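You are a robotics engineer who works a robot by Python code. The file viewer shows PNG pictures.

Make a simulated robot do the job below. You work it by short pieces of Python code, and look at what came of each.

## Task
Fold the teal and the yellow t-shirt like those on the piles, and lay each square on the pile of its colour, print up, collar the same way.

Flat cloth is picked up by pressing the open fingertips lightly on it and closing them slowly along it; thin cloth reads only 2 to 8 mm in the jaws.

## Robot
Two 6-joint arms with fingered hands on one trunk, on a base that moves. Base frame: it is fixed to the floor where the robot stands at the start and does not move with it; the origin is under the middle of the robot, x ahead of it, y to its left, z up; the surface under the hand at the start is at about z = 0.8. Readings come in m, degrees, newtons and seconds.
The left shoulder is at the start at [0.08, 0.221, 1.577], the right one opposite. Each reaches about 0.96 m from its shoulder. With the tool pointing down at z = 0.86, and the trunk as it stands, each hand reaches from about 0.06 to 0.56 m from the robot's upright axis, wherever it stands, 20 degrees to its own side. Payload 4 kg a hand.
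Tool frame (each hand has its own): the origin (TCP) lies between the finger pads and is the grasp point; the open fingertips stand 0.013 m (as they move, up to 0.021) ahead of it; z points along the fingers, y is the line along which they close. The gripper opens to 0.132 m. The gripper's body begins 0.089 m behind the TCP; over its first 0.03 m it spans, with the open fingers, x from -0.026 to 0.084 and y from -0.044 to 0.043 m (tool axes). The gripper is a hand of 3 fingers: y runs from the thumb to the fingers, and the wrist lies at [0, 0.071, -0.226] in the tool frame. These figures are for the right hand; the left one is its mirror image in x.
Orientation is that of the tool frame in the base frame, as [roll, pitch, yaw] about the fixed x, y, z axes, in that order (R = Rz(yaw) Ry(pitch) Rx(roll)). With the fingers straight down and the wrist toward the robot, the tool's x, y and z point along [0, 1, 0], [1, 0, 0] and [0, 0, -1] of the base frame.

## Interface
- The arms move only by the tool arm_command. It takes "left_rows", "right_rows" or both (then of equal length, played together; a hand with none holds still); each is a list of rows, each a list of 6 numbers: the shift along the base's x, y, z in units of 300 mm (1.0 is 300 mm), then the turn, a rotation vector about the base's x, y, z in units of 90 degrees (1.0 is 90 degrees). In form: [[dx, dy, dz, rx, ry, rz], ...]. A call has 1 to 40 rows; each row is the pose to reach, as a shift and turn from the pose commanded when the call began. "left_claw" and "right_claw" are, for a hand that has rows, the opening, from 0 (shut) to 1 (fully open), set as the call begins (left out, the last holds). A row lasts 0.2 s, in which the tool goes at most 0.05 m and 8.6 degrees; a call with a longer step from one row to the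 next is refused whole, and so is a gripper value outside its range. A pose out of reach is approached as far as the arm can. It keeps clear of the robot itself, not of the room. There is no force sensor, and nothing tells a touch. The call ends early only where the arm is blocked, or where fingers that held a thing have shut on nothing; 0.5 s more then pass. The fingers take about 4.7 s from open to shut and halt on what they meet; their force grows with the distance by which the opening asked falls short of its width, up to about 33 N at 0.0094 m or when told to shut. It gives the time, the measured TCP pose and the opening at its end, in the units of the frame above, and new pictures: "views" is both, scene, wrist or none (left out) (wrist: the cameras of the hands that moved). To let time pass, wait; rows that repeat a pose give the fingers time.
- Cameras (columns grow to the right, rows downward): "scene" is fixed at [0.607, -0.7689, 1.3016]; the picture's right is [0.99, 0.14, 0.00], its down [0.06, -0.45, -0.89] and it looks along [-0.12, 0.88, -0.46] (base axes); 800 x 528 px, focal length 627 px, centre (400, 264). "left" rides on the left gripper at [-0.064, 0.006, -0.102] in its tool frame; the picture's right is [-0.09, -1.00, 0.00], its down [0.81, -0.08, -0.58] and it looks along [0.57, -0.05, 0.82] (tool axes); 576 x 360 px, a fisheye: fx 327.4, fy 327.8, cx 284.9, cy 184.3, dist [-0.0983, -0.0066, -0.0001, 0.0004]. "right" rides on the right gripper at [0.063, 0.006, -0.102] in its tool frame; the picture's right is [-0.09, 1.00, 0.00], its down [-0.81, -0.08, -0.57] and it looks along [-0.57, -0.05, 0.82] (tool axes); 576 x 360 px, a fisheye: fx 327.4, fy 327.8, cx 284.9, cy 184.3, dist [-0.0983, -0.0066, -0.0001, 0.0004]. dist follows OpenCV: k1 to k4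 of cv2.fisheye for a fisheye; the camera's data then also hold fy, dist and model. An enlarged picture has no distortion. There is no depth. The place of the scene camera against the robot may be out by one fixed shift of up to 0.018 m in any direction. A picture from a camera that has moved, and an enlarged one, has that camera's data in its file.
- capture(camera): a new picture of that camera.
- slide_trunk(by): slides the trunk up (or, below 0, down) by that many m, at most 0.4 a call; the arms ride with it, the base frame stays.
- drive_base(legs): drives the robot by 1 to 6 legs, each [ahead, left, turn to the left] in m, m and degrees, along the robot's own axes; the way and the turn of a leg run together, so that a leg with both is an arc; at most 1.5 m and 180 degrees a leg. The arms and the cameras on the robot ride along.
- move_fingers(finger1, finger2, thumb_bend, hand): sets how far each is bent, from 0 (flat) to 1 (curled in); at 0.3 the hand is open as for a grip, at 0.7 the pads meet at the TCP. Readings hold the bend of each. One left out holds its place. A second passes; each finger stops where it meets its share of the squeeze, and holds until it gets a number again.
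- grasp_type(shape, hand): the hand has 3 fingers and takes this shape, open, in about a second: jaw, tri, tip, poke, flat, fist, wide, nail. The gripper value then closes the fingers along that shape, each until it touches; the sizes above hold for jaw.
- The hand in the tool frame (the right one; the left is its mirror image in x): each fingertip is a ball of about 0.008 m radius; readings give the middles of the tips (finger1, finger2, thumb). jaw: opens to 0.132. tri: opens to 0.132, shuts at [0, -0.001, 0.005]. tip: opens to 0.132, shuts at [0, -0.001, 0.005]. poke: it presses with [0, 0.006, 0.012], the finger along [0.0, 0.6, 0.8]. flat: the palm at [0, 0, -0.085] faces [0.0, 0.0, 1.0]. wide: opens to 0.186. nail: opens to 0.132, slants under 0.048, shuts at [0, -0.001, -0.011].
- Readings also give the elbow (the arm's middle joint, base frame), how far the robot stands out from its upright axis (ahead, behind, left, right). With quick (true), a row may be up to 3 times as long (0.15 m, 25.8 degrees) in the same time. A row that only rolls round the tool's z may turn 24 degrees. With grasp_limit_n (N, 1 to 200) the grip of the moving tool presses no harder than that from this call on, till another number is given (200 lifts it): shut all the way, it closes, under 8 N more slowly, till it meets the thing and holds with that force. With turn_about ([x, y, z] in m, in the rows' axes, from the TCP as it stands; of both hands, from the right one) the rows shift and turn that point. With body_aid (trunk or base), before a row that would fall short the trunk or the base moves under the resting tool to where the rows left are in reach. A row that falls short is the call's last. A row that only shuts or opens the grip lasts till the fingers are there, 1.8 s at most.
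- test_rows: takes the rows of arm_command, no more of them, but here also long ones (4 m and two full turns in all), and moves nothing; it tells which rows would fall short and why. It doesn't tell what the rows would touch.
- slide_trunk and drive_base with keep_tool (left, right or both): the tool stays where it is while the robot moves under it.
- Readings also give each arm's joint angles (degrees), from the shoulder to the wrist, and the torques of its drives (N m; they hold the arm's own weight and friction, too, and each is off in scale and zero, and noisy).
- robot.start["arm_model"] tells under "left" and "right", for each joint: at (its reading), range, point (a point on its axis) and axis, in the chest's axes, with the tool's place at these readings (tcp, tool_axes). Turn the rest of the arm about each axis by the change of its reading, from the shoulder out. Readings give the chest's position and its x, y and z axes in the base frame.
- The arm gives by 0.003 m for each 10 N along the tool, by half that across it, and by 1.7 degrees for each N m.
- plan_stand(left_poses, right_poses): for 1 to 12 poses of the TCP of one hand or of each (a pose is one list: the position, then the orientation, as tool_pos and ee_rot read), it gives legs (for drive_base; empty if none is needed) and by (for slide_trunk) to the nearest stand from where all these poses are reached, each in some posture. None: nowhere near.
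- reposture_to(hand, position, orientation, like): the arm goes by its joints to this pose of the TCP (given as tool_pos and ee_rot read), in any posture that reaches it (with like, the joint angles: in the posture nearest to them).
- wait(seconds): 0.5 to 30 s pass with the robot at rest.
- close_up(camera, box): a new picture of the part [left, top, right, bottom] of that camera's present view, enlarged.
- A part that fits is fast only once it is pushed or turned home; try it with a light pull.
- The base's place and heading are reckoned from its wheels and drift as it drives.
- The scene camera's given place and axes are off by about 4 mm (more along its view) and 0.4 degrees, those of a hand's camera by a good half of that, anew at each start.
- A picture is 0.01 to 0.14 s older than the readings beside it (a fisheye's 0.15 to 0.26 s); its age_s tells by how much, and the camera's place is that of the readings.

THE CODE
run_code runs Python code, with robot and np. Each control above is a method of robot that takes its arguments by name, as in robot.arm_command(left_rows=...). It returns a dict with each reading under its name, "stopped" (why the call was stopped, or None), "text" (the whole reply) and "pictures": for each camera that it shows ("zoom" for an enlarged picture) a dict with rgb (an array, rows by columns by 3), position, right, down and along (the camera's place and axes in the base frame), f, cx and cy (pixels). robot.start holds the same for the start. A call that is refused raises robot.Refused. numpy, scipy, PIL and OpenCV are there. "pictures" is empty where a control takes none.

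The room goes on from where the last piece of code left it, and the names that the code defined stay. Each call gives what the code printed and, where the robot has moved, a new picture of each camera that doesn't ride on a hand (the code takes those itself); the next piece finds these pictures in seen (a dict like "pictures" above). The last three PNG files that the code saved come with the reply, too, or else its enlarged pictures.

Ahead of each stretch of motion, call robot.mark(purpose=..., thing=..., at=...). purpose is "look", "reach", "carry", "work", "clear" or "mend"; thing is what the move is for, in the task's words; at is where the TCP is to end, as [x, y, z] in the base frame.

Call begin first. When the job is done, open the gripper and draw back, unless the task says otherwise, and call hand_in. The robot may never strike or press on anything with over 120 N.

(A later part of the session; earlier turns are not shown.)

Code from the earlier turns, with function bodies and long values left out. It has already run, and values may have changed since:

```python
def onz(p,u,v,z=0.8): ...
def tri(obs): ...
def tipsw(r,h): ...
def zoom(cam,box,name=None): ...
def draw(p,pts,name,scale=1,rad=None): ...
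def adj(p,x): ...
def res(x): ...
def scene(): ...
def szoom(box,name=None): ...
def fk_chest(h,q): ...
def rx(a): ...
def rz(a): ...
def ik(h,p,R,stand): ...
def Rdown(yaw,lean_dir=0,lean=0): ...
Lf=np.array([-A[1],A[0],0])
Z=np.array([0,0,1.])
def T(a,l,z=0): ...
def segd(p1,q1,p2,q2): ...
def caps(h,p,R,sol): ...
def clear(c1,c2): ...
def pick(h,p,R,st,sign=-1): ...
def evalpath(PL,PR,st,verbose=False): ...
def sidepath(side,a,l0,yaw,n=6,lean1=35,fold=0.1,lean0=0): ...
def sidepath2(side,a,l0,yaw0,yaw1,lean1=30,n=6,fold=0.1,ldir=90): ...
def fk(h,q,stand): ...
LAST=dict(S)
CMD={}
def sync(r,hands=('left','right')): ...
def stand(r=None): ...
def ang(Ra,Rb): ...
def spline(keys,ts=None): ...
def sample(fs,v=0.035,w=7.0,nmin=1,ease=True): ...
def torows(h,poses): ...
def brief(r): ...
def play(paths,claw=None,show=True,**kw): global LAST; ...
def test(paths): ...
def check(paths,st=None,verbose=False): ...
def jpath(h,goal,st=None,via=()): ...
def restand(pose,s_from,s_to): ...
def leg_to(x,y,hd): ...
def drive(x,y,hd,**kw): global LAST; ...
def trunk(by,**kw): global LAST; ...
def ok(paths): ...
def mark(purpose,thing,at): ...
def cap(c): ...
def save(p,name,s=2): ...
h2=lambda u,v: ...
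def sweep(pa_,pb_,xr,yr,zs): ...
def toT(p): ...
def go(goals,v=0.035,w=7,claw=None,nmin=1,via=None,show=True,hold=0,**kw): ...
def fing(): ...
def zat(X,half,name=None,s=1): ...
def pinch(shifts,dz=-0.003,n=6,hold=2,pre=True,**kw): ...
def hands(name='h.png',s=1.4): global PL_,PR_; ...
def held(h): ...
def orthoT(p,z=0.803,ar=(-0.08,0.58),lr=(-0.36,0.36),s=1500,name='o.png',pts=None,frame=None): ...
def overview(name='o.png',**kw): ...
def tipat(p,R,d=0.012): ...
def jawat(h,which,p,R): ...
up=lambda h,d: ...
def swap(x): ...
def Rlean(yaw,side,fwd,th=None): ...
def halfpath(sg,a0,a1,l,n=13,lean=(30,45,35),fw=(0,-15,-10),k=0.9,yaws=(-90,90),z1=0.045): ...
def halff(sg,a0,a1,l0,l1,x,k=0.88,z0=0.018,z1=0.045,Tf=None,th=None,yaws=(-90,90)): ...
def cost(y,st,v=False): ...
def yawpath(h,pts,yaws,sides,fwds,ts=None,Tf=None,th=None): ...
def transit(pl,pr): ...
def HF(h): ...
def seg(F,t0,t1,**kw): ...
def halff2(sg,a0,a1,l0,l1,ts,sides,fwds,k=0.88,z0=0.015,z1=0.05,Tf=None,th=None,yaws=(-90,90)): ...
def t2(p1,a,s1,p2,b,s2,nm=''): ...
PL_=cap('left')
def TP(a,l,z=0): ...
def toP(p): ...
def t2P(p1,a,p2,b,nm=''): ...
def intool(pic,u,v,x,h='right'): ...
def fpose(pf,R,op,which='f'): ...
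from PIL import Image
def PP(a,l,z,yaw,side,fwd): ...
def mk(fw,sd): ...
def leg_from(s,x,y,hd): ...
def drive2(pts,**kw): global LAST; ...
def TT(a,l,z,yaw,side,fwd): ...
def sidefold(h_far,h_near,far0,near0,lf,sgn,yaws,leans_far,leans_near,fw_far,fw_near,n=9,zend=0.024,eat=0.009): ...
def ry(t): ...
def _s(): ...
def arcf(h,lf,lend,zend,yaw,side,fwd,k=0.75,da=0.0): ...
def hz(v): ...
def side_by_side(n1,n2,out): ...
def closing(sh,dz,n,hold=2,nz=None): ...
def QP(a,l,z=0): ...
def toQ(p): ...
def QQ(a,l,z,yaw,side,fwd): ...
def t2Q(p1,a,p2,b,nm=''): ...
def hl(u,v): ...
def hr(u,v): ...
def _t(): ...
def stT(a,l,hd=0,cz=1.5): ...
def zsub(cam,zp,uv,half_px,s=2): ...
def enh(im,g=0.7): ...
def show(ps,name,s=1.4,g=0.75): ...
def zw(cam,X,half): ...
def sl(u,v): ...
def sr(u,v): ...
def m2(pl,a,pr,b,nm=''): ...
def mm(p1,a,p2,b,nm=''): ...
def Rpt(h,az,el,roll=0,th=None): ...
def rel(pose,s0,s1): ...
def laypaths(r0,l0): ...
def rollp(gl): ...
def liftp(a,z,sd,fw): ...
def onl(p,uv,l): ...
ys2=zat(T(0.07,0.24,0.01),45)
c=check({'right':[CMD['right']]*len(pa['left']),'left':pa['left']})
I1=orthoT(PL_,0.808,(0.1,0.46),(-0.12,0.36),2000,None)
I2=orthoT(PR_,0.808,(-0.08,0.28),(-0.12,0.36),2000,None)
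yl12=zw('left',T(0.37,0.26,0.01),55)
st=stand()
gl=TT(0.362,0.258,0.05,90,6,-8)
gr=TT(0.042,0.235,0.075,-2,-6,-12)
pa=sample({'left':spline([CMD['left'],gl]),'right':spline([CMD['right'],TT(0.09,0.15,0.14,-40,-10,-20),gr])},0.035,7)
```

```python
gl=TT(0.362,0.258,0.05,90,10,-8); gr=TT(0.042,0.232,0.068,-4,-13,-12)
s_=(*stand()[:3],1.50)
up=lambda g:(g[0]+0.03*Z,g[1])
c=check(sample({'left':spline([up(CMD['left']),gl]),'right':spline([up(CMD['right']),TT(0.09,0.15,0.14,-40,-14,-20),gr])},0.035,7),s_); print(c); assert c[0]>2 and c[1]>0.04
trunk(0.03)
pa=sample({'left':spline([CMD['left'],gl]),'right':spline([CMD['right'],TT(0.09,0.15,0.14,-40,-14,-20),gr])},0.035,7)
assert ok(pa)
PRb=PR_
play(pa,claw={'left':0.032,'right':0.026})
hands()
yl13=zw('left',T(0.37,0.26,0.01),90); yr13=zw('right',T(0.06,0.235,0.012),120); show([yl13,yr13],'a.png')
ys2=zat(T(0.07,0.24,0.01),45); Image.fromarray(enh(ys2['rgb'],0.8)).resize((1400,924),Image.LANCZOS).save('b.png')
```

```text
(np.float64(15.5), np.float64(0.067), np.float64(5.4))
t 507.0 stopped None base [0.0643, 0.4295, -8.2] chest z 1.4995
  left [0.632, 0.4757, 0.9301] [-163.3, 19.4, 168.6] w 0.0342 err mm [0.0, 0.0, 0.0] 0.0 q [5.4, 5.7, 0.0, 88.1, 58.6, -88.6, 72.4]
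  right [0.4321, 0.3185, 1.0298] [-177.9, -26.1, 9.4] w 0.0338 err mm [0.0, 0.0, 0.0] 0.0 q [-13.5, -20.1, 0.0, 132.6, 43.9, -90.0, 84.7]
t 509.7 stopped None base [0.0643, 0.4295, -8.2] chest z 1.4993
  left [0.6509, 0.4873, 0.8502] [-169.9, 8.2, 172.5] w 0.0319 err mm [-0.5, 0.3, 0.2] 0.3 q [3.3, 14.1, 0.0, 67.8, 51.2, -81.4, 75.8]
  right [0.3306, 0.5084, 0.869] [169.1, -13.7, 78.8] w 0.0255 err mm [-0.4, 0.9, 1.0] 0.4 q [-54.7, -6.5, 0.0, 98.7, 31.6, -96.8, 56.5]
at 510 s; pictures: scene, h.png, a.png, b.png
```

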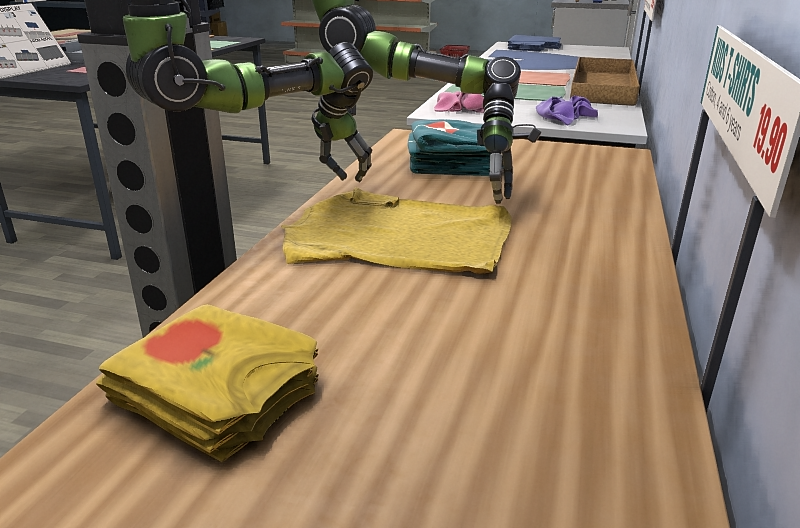

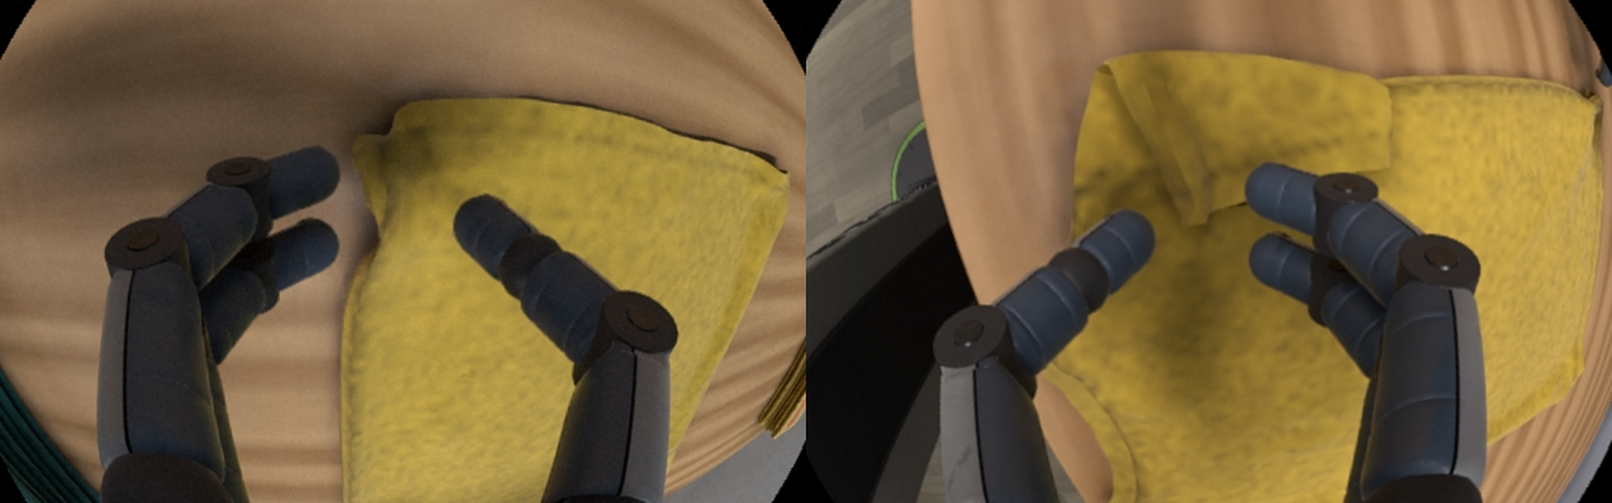

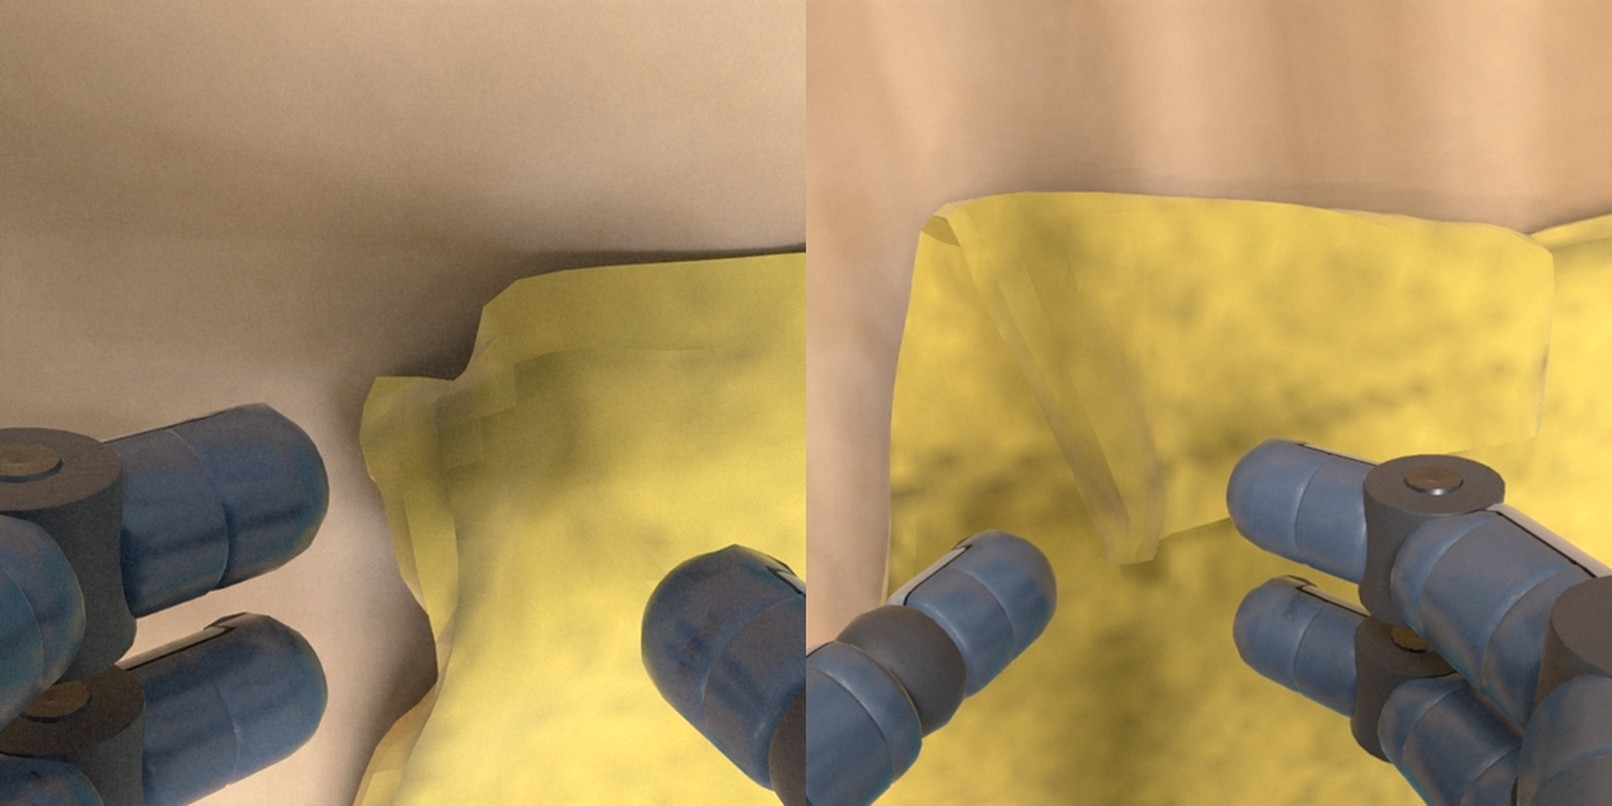

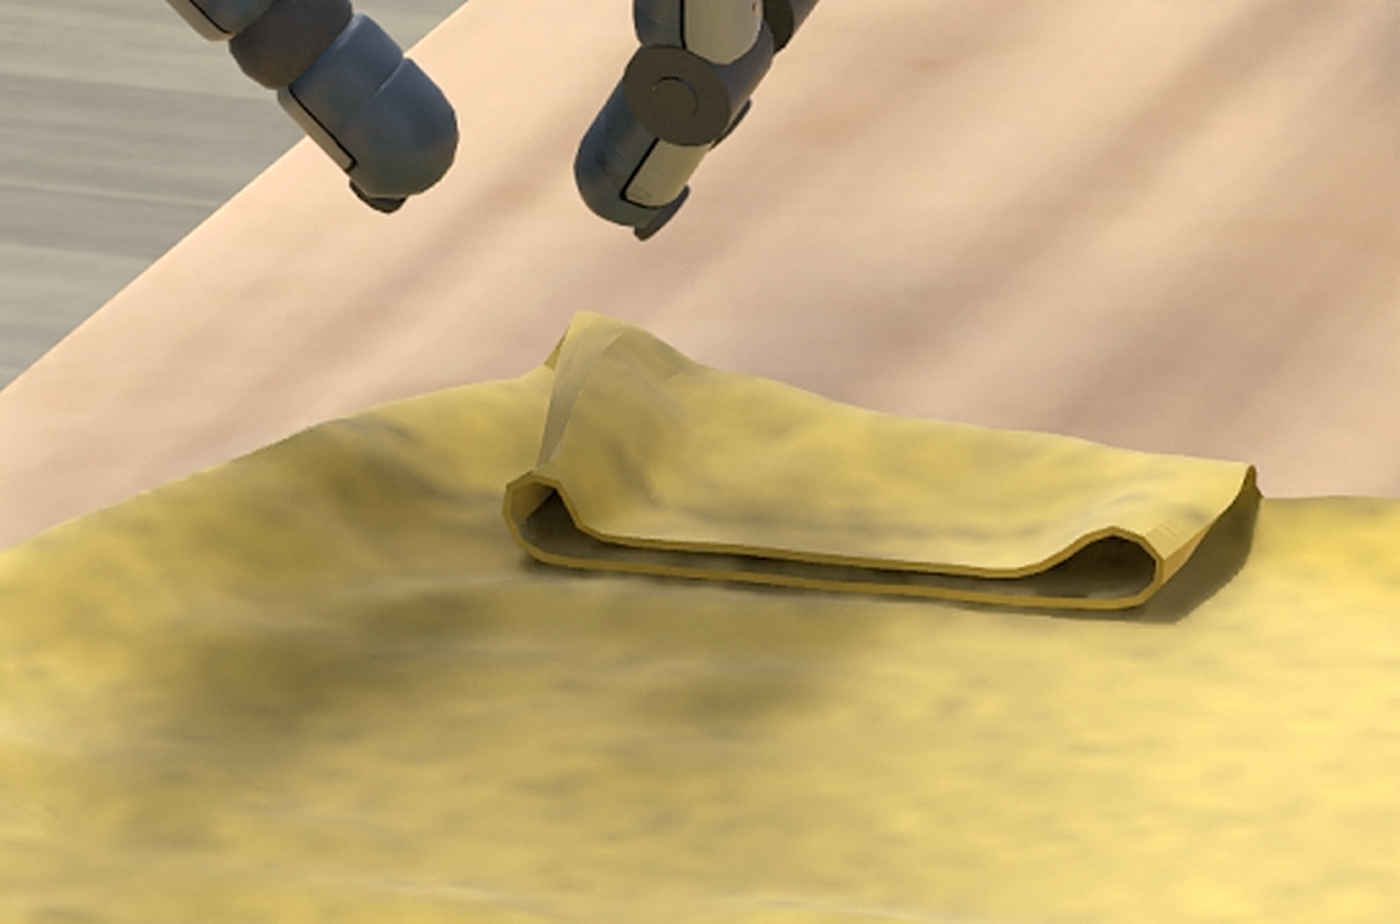

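```python
def ms(ps_,uv,s,p2,uv2,nm=''):
    X,e=tri([(ps_,uv[0]/s,uv[1]/s),(p2,*uv2)]); print(nm,toT(X),e); return X
ms(ys2,(533,475),1.75,yr13,sr(1135,555),'cuff corner top')
ms(ys2,(578,313),1.75,yr13,sr(943,210),'sleeve fold near')
ms(ys2,(1113,528),1.75,yr13,sr(1530,436),'cuff underarm top')
ms(ys2,(1252,466),1.75,yr13,sr(1550,255),'armpit top')
for uv,z in [((1135,560),0.018),((1090,450),0.018),((1160,540),0.011),((885,590),0.006),((895,390),0.006),((922,232),0.008),((1600,215),0.008)]:
    print(uv,toT(onz(yr13,*sr(*uv),0.8+z)))
for uv,z in [((372,378),0.012),((360,440),0.012),((400,560),0.012),((437,650),0.008),((360,790),0.006),((485,308),0.006),((520,280),0.006)]:
    print('L',uv,toT(onz(yl13,*sl(*uv),0.8+z)))
```

```text
cuff corner top [0.0477 0.2208 0.0137] [0.003 0.003]
sleeve fold near [0.0281 0.2895 0.0118] [0.0043 0.0043]
cuff underarm top [0.1338 0.226  0.0126] [0.0019 0.0019]
armpit top [0.1426 0.2612 0.0091] [0.0033 0.0033]
(1135, 560) [0.0443 0.22   0.018 ]
(1090, 450) [0.0401 0.2431 0.018 ]
(1160, 540) [0.0508 0.2208 0.011 ]
(885, 590) [-0.0064  0.222   0.006 ]
(895, 390) [0.0068 0.26   0.006 ]
(922, 232) [0.0194 0.2855 0.008 ]
(1600, 215) [0.1505 0.2654 0.008 ]
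L (372, 378) [0.3793 0.2665 0.012 ]
L (360, 440) [0.372  0.2677 0.012 ]
L (400, 560) [0.3572 0.2622 0.012 ]
L (437, 650) [0.3432 0.256  0.008 ]
L (360, 790) [0.3207 0.2653 0.006 ]
L (485, 308) [0.3868 0.2527 0.006 ]
L (520, 280) [0.3902 0.2487 0.006 ]
at 510 s; pictures: none, as the robot has not moved
```

```python
RL=Rlean(90,3,-4); gl=fpose(T(0.365,0.279,0.0085),RL,0.032); gr0=TT(0.042,0.232,0.05,2,-12,-9)
print(toT(gl[0]),evalpath([gl],[gr0],stand()))
go({'left':gl,'right':gr0},v=0.018,show=False)
print([toT(x) for x in tipsw(LAST,'left')])
closing({'left':-0.017*Lf},-0.0015,6,hold=2,nz=2)
print(held('left'))
RR=Rlean(10,-5,-6.5); gr=fpose(T(0.0245,0.2335,0.0135),RR,0.026,'t'); gl2=(CMD['left'][0]+0.012*Z+0.006*Lf,Rlean(90,22,-10))
pa=sample({'left':spline([CMD['left'],gl2,gl2],[0,0.6,1]),'right':spline([CMD['right'],(gr[0]+0.02*Z,RR),gr],[0,0.6,1])},0.016,5)
c=check(pa); print(c); assert c[0]>2 and c[1]>0.03 and ok(pa)
play(pa); print([toT(x) for x in tipsw(LAST,'right')],held('left'))
yl13=zw('left',CMD['left'][0],110); yr13=zw('right',CMD['right'][0],110); show([yl13,yr13],'a.png')
ys2=zat(T(0.05,0.24,0.015),35); Image.fromarray(enh(ys2['rgb'],0.8)).resize((1400,924),Image.LANCZOS).save('b.png')
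```

```text
[0.3646 0.2553 0.0147] (np.float64(15.6), np.float64(0.051), 0)
[array([0.3777, 0.2792, 0.0112]), array([0.3529, 0.28  , 0.0091]), array([0.3648, 0.2305, 0.0129])]
t 512.9 stopped None base [0.0643, 0.4295, -8.2] chest z 1.4993
  left [0.6521, 0.4689, 0.8167] [-177.1, 4.4, 171.6] w 0.0 err mm [1.0, 1.8, 3.5] 0.5 q [-2.3, 18.7, 0.0, 57.6, 44.4, -75.3, 79.1]
  right [0.3305, 0.5087, 0.8514] [170.7, -11.5, 84.6] w 0.0255 err mm [-0.5, 1.2, 1.4] 0.3 q [-54.2, -3.7, 0.0, 93.1, 30.9, -100.1, 50.7]
0.0154
(np.float64(8.2), np.float64(0.034), np.float64(4.3))
t 515.0 stopped None base [0.0643, 0.4295, -8.2] chest z 1.4993
  left [0.6526, 0.4735, 0.8257] [-157.7, 9.9, 173.8] w 0.0 err mm [0.6, 0.4, 0.5] 0.2 q [6.7, 17.8, 0.0, 53.1, 64.3, -80.8, 61.9]
  right [0.3353, 0.5129, 0.8213] [173.1, -3.6, 91.9] w 0.0255 err mm [0.1, 1.1, 1.1] 0.4 q [-56.4, 3.7, 0.0, 80.3, 26.3, -104.5, 47.0]
[array([0.0644, 0.2537, 0.0193]), array([0.0694, 0.23  , 0.0175]), array([0.0244, 0.2348, 0.015 ])] 0.0123
at 515 s; pictures: scene, a.png, b.png
```

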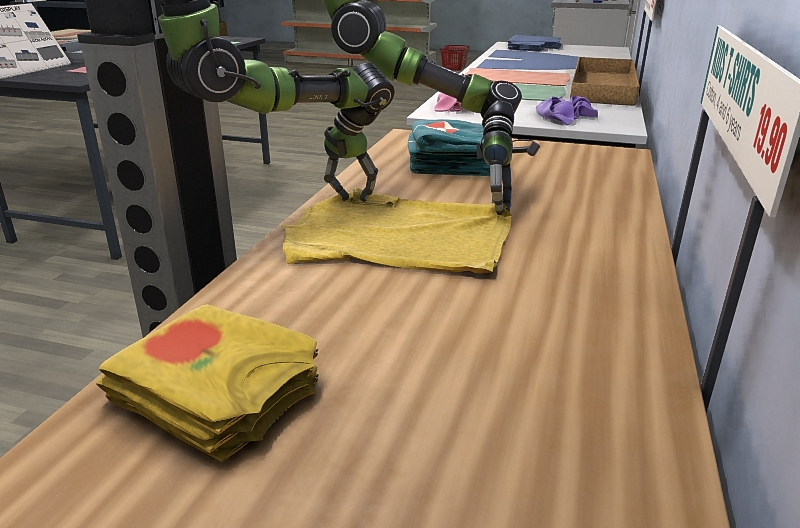

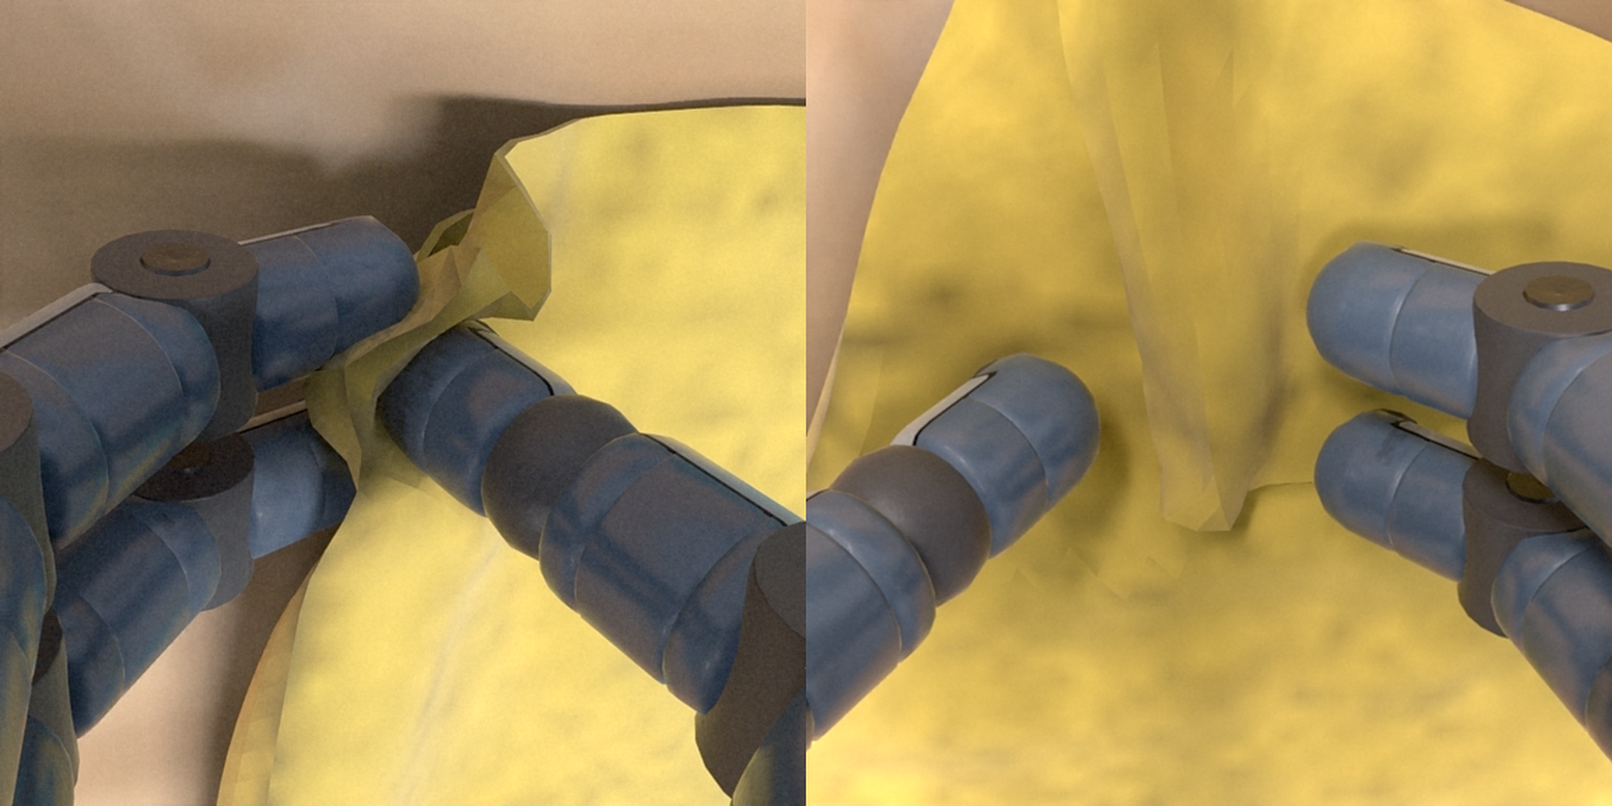

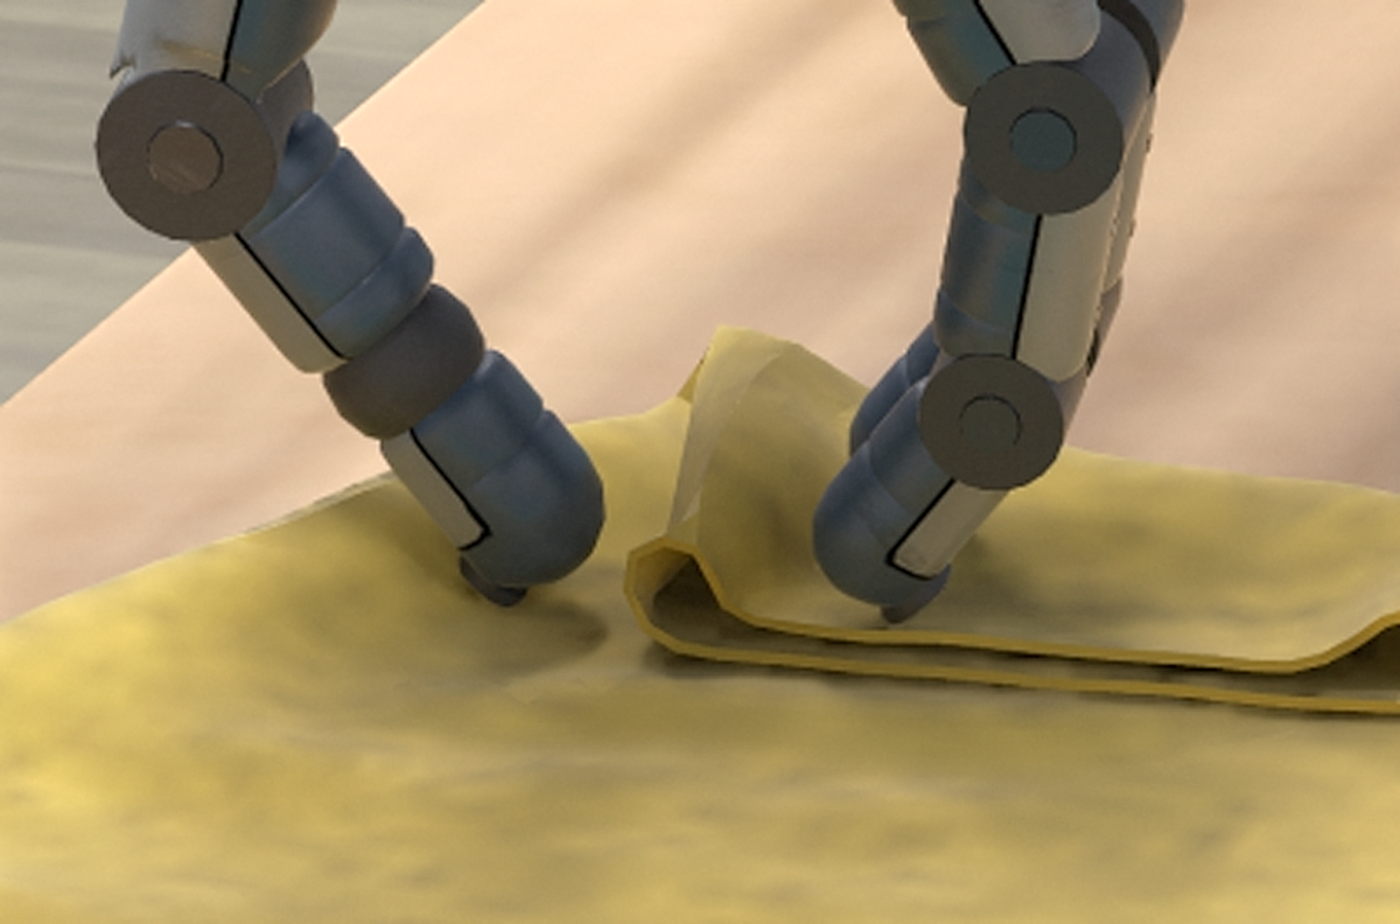

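```python
closing({'right':-0.002*hz(RR[:,1])},-0.0042,6,hold=2,nz=1)
print(held('right'),held('left'))
yr13=zw('right',CMD['right'][0],110); show([yr13],'a.png')
ys2=zat(T(0.05,0.24,0.015),35); Image.fromarray(enh(ys2['rgb'],0.8)).resize((1400,924),Image.LANCZOS).save('b.png')
```

```text
t 516.8 stopped None base [0.0643, 0.4295, -8.2] chest z 1.4993
  left [0.6527, 0.4737, 0.8255] [-157.7, 9.9, 173.8] w 0.0 err mm [0.7, 0.6, 0.3] 0.2 q [6.7, 17.8, 0.0, 53.1, 64.2, -80.8, 61.9]
  right [0.3343, 0.513, 0.8178] [173.0, -3.6, 91.8] w 0.0 err mm [1.1, 1.3, 1.8] 0.4 q [-56.6, 3.6, 0.0, 79.8, 26.2, -103.8, 46.9]
0.01 0.0123
at 517 s; pictures: scene, a.png, b.png
```

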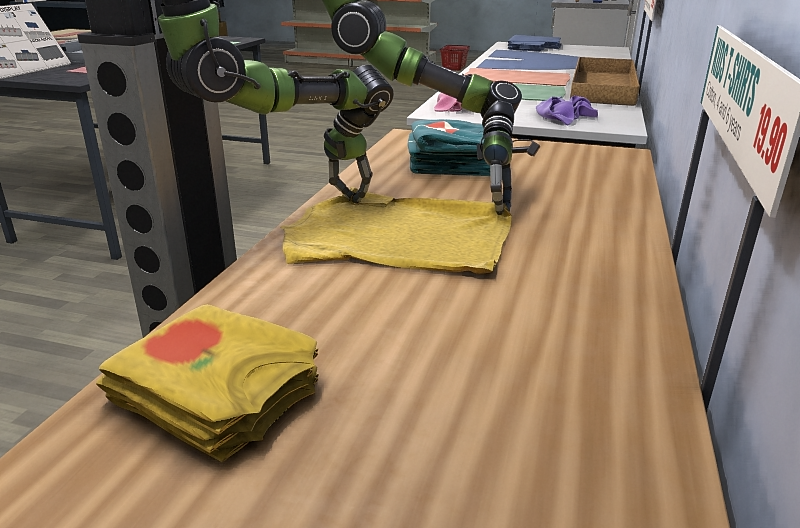

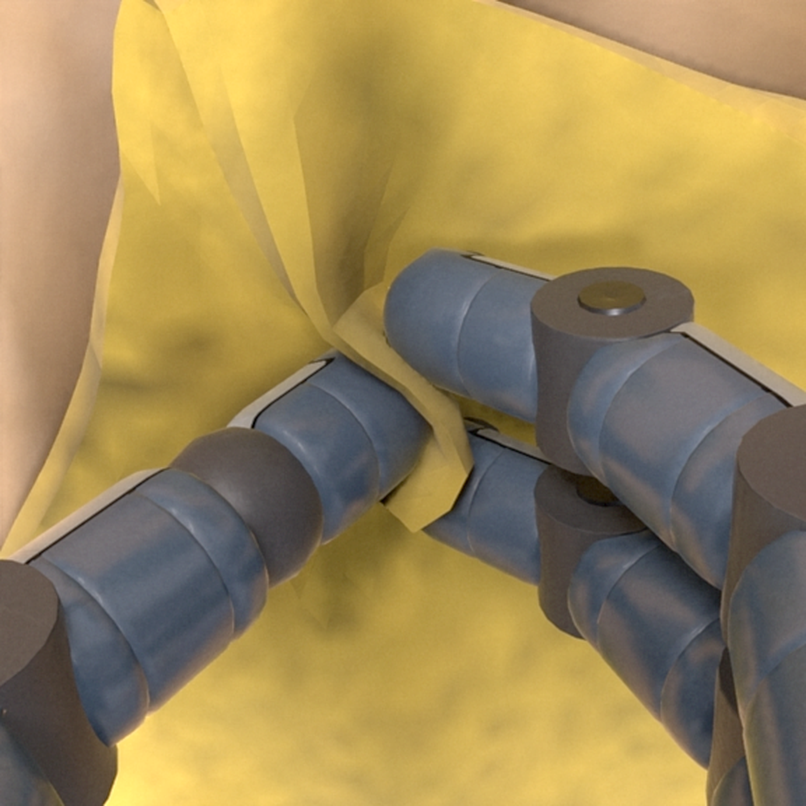

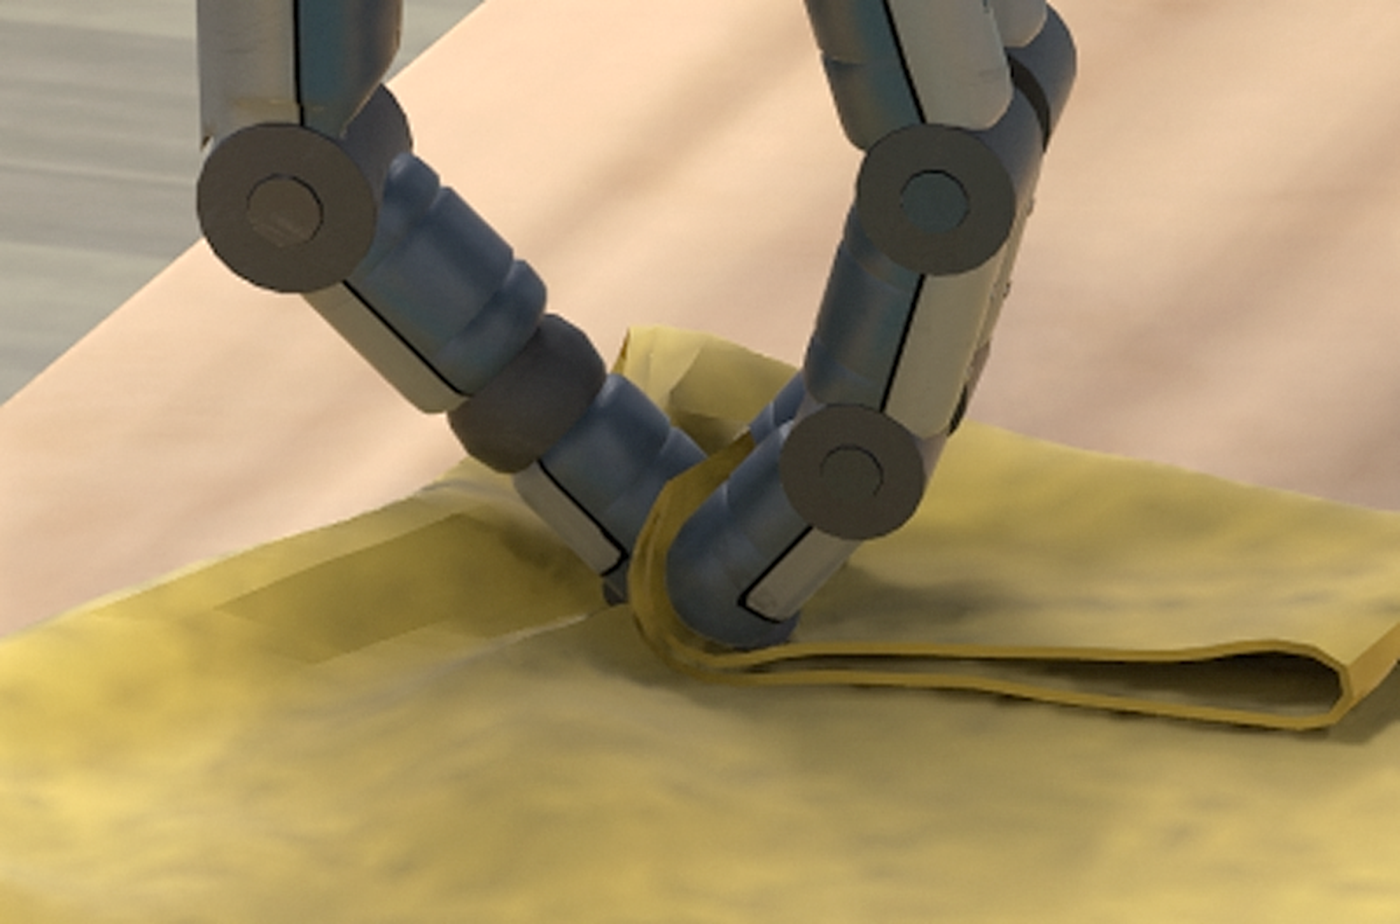

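```python
print(toT(CMD['left'][0]),toT(CMD['right'][0]))
fr=yawpath('right',[CMD['right'][0],T(0.05,0.232,0.062),T(0.057,0.19,0.10),T(0.064,0.128,0.08),T(0.068,0.088,0.032)],[10,10,13,17,20],[-5,-12,-18,-20,-18],[-6.5,-12,-18,-21,-21],ts=[0,0.2,0.47,0.76,1])
fl=arcf('left',0.2,0.163,0.026,(90,90),(22,-34),(-10,-20),k=0.75)
pa=sample({'left':fl,'right':fr},0.022,6); c=check(pa); print(len(pa['left']),c); assert c[0]>2 and c[1]>0.03 and ok(pa)
mark('work','yellow t-shirt: fold the left side in',pa['right'][-1][0])
play(pa); print(held('left'),held('right'))
hands(); ys=zat(T(0.17,0.12,0.0),135); Image.fromarray(enh(ys['rgb'],0.8)).resize((1600,1056),Image.LANCZOS).save('a.png')
I1=orthoT(PL_,0.81,(0.12,0.44),(-0.06,0.30),2000,None); I2=orthoT(PR_,0.81,(-0.08,0.24),(-0.06,0.30),2000,None)
Image.fromarray(np.hstack([np.array(I1),np.array(I2)])).save('b.png')
```

```text
[0.3646 0.2443 0.0252] [0.0436 0.2365 0.016 ]
12 (np.float64(11.5), np.float64(0.037), np.float64(7.4))
t 520.7 stopped None base [0.0643, 0.4295, -8.2] chest z 1.4993
  left [0.6405, 0.3928, 0.8259] [144.7, 18.8, 165.5] w 0.0 err mm [0.3, 0.2, -0.1] 0.2 q [-30.1, 18.8, 0.0, 57.7, -3.9, -57.3, 114.8]
  right [0.336, 0.3625, 0.8324] [154.0, -9.5, 103.7] w 0.0 err mm [0.1, 1.3, 0.4] 0.2 q [-38.2, -22.2, 0.0, 106.1, 12.7, -94.9, 14.8]
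0.0123 0.0101
at 521 s; pictures: scene, h.png, a.png, b.png
```

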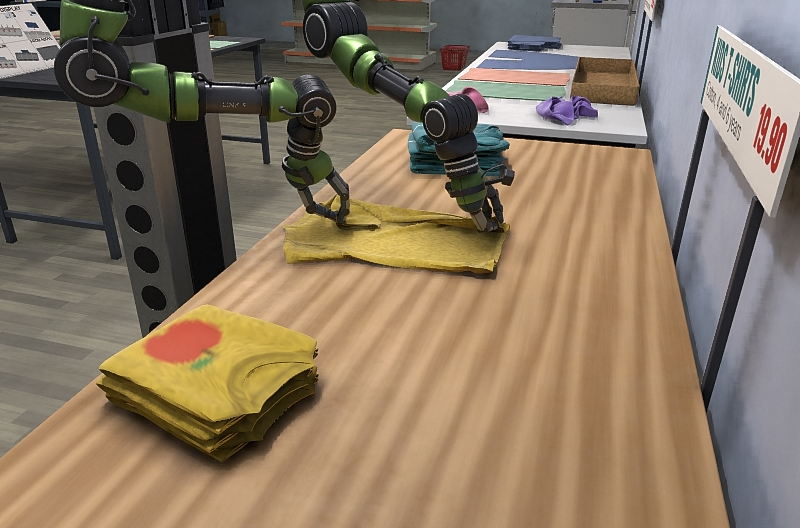

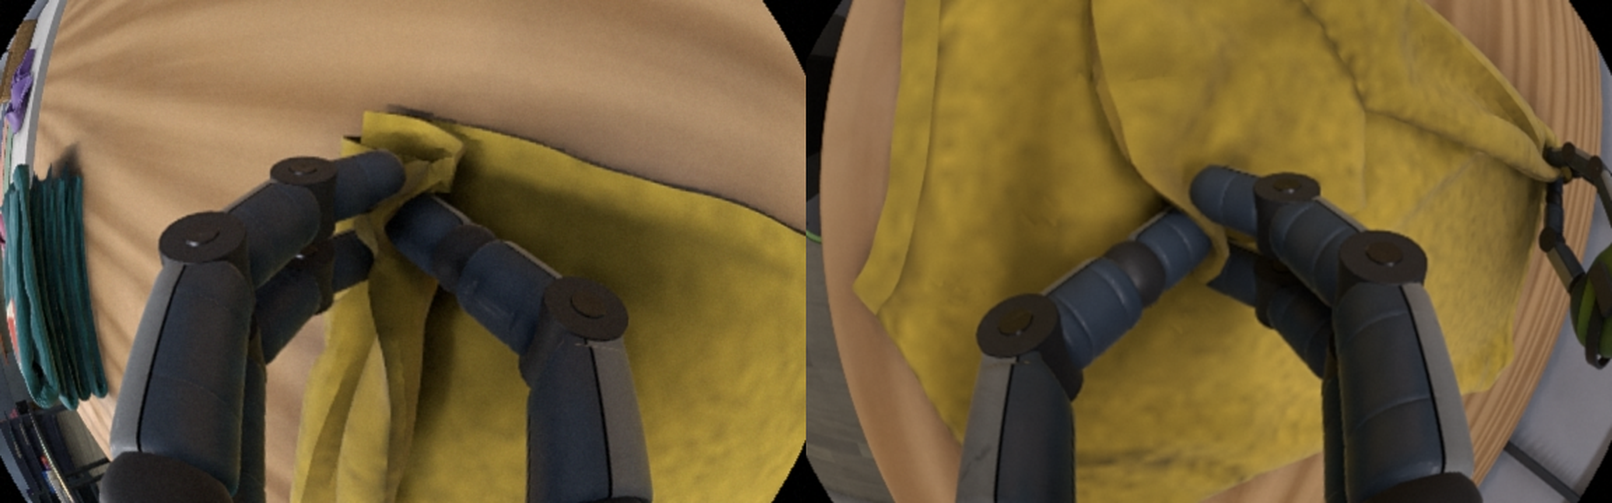

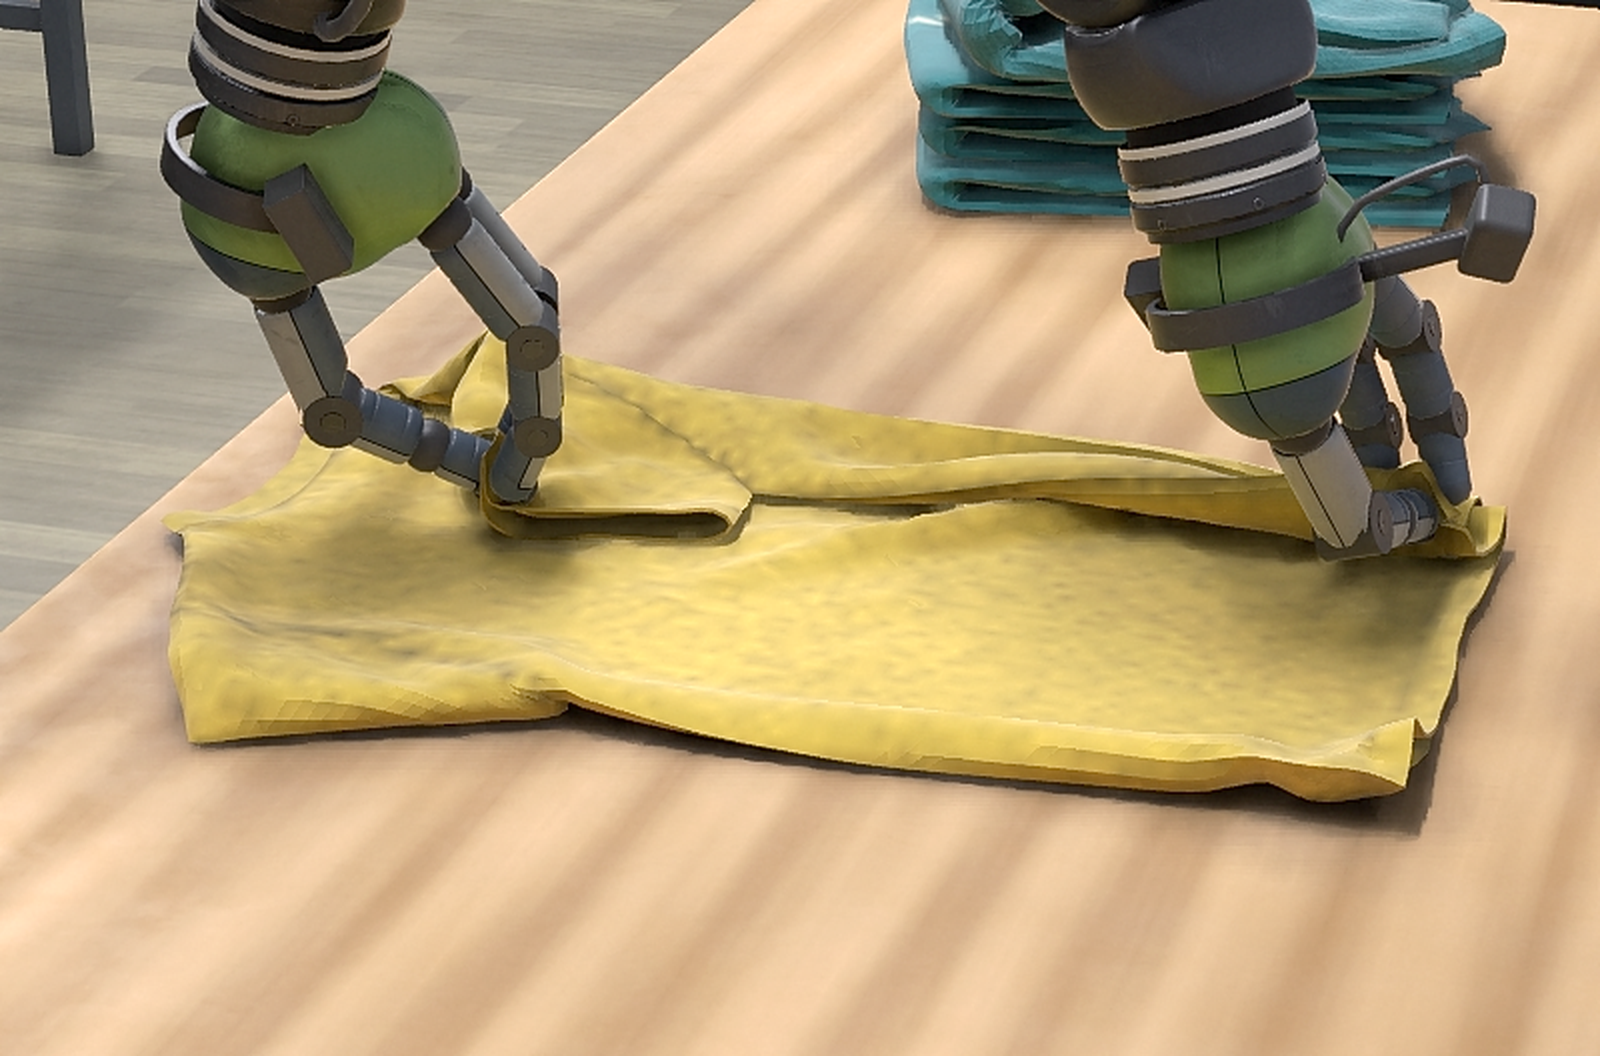

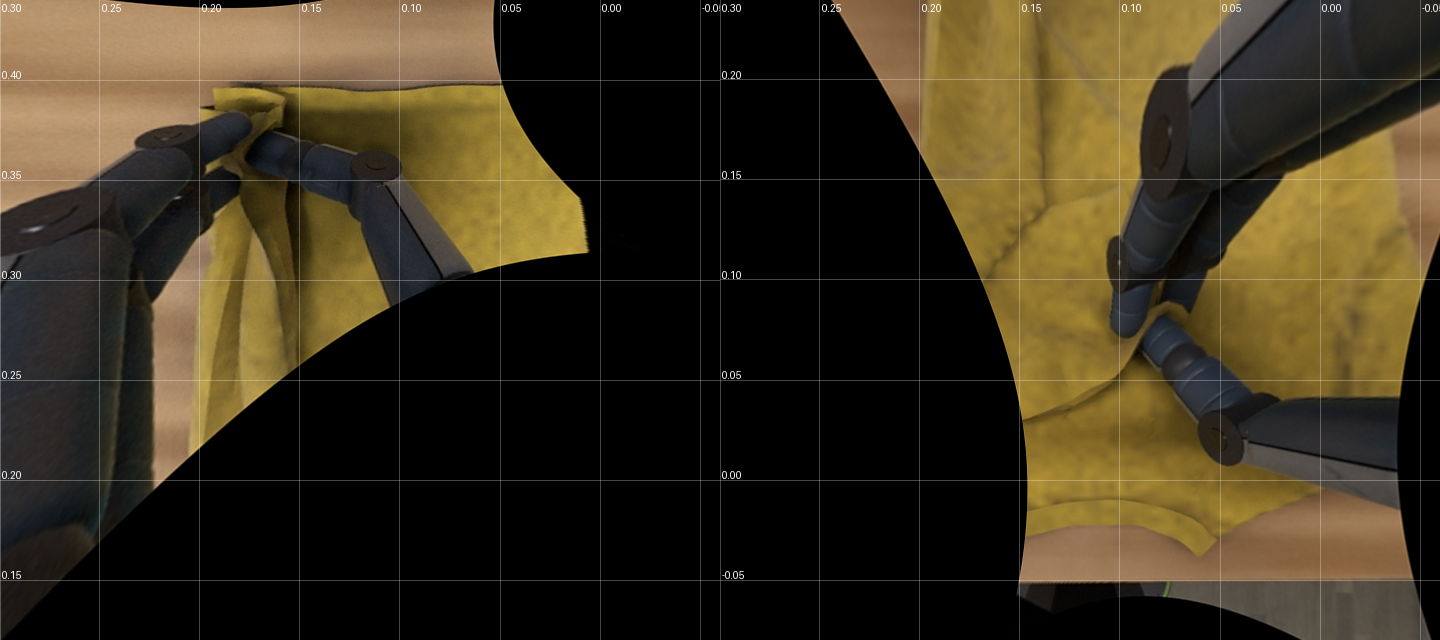

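```python
for uv in [(490,335),(385,387),(560,355),(900,418),(1200,457),(1505,508)]:
    print(uv,[toT(onz(ys,uv[0]/2,uv[1]/2,0.8+z)) for z in (0.008,0.016,0.025)])
ys2=zat(T(0.03,0.18,0.015),45); Image.fromarray(enh(ys2['rgb'],0.8)).resize((1400,924),Image.LANCZOS).save('b.png')
```

```text
(490, 335) [array([0.0071, 0.2439, 0.008 ]), array([0.0152, 0.2243, 0.016 ]), array([0.0242, 0.2023, 0.025 ])]
(385, 387) [array([-0.0101,  0.1828,  0.008 ]), array([-0.0018,  0.1642,  0.016 ]), array([0.0075, 0.1432, 0.025 ])]
(560, 355) [array([0.0399, 0.2319, 0.008 ]), array([0.0474, 0.2125, 0.016 ]), array([0.0559, 0.1907, 0.025 ])]
(900, 418) [array([0.1791, 0.2087, 0.008 ]), array([0.1844, 0.1896, 0.016 ]), array([0.1904, 0.1683, 0.025 ])]
(1200, 457) [array([0.2901, 0.2043, 0.008 ]), array([0.2936, 0.1854, 0.016 ]), array([0.2976, 0.1641, 0.025 ])]
(1505, 508) [array([0.399 , 0.1903, 0.008 ]), array([0.4008, 0.1715, 0.016 ]), array([0.4029, 0.1505, 0.025 ])]
at 521 s; pictures: b.png
```

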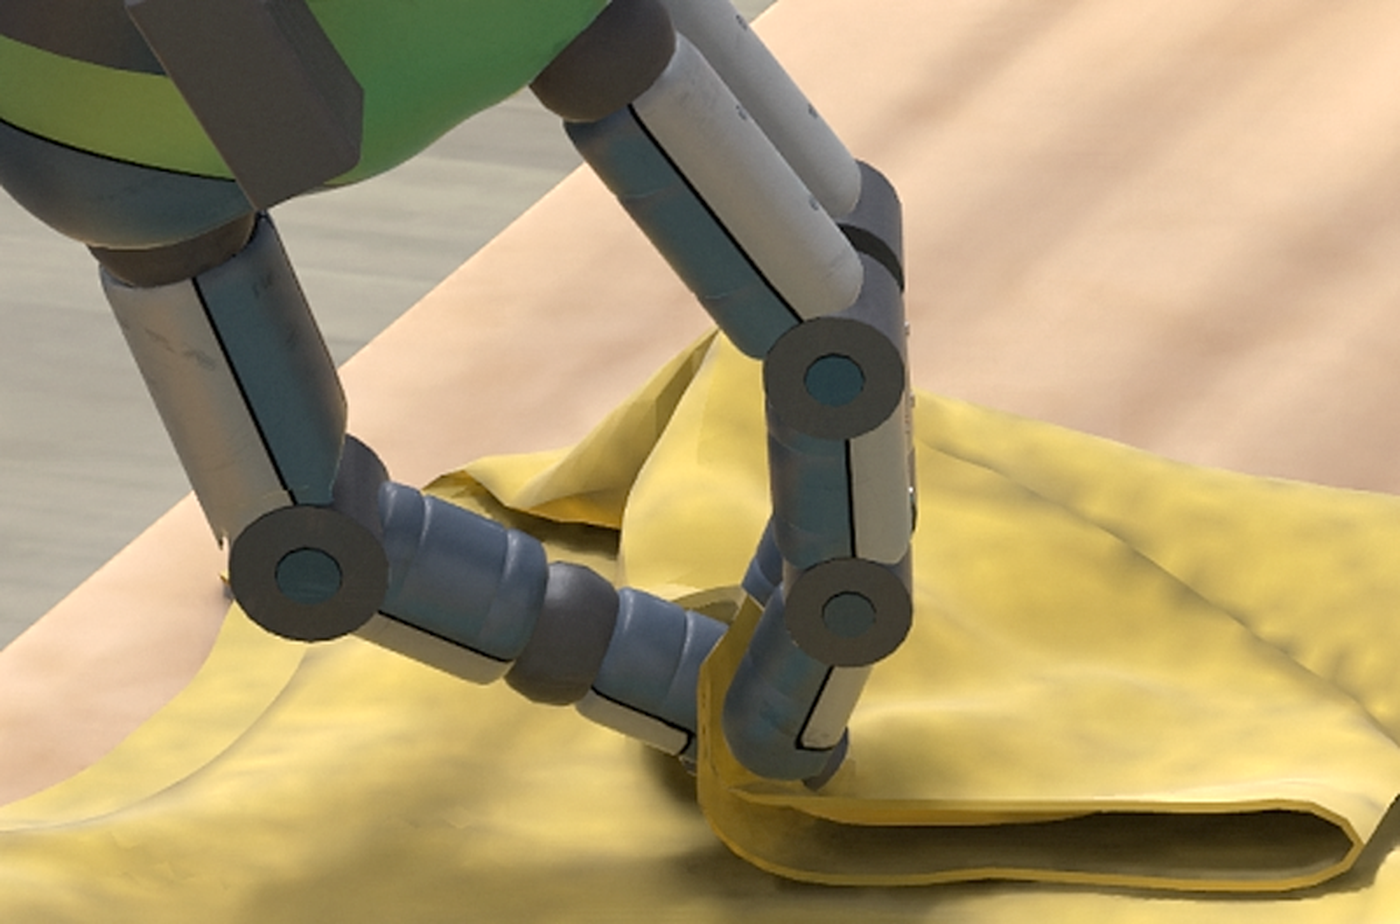

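```python
go({'right':TT(0.051,0.074,0.029,18,-18,-20)},v=0.008,nmin=3)
ys2=zat(T(0.06,0.16,0.015),60); Image.fromarray(enh(ys2['rgb'],0.8)).resize((1400,924),Image.LANCZOS).save('b.png')
hands()
```

```text
t 522.1 stopped None base [0.0643, 0.4295, -8.2] chest z 1.4993
  left [0.64, 0.393, 0.8262] [144.7, 18.8, 165.6] w 0.0 err mm [-0.2, 0.4, 0.2] 0.1 q [-30.1, 18.7, 0.0, 57.9, -3.8, -57.5, 114.8]
  right [0.3176, 0.3513, 0.8295] [155.2, -10.8, 102.0] w 0.0 err mm [0.5, 1.5, 0.5] 0.2 q [-36.6, -24.9, 0.0, 107.3, 14.3, -94.2, 14.3]
at 522 s; pictures: scene, b.png, h.png
```

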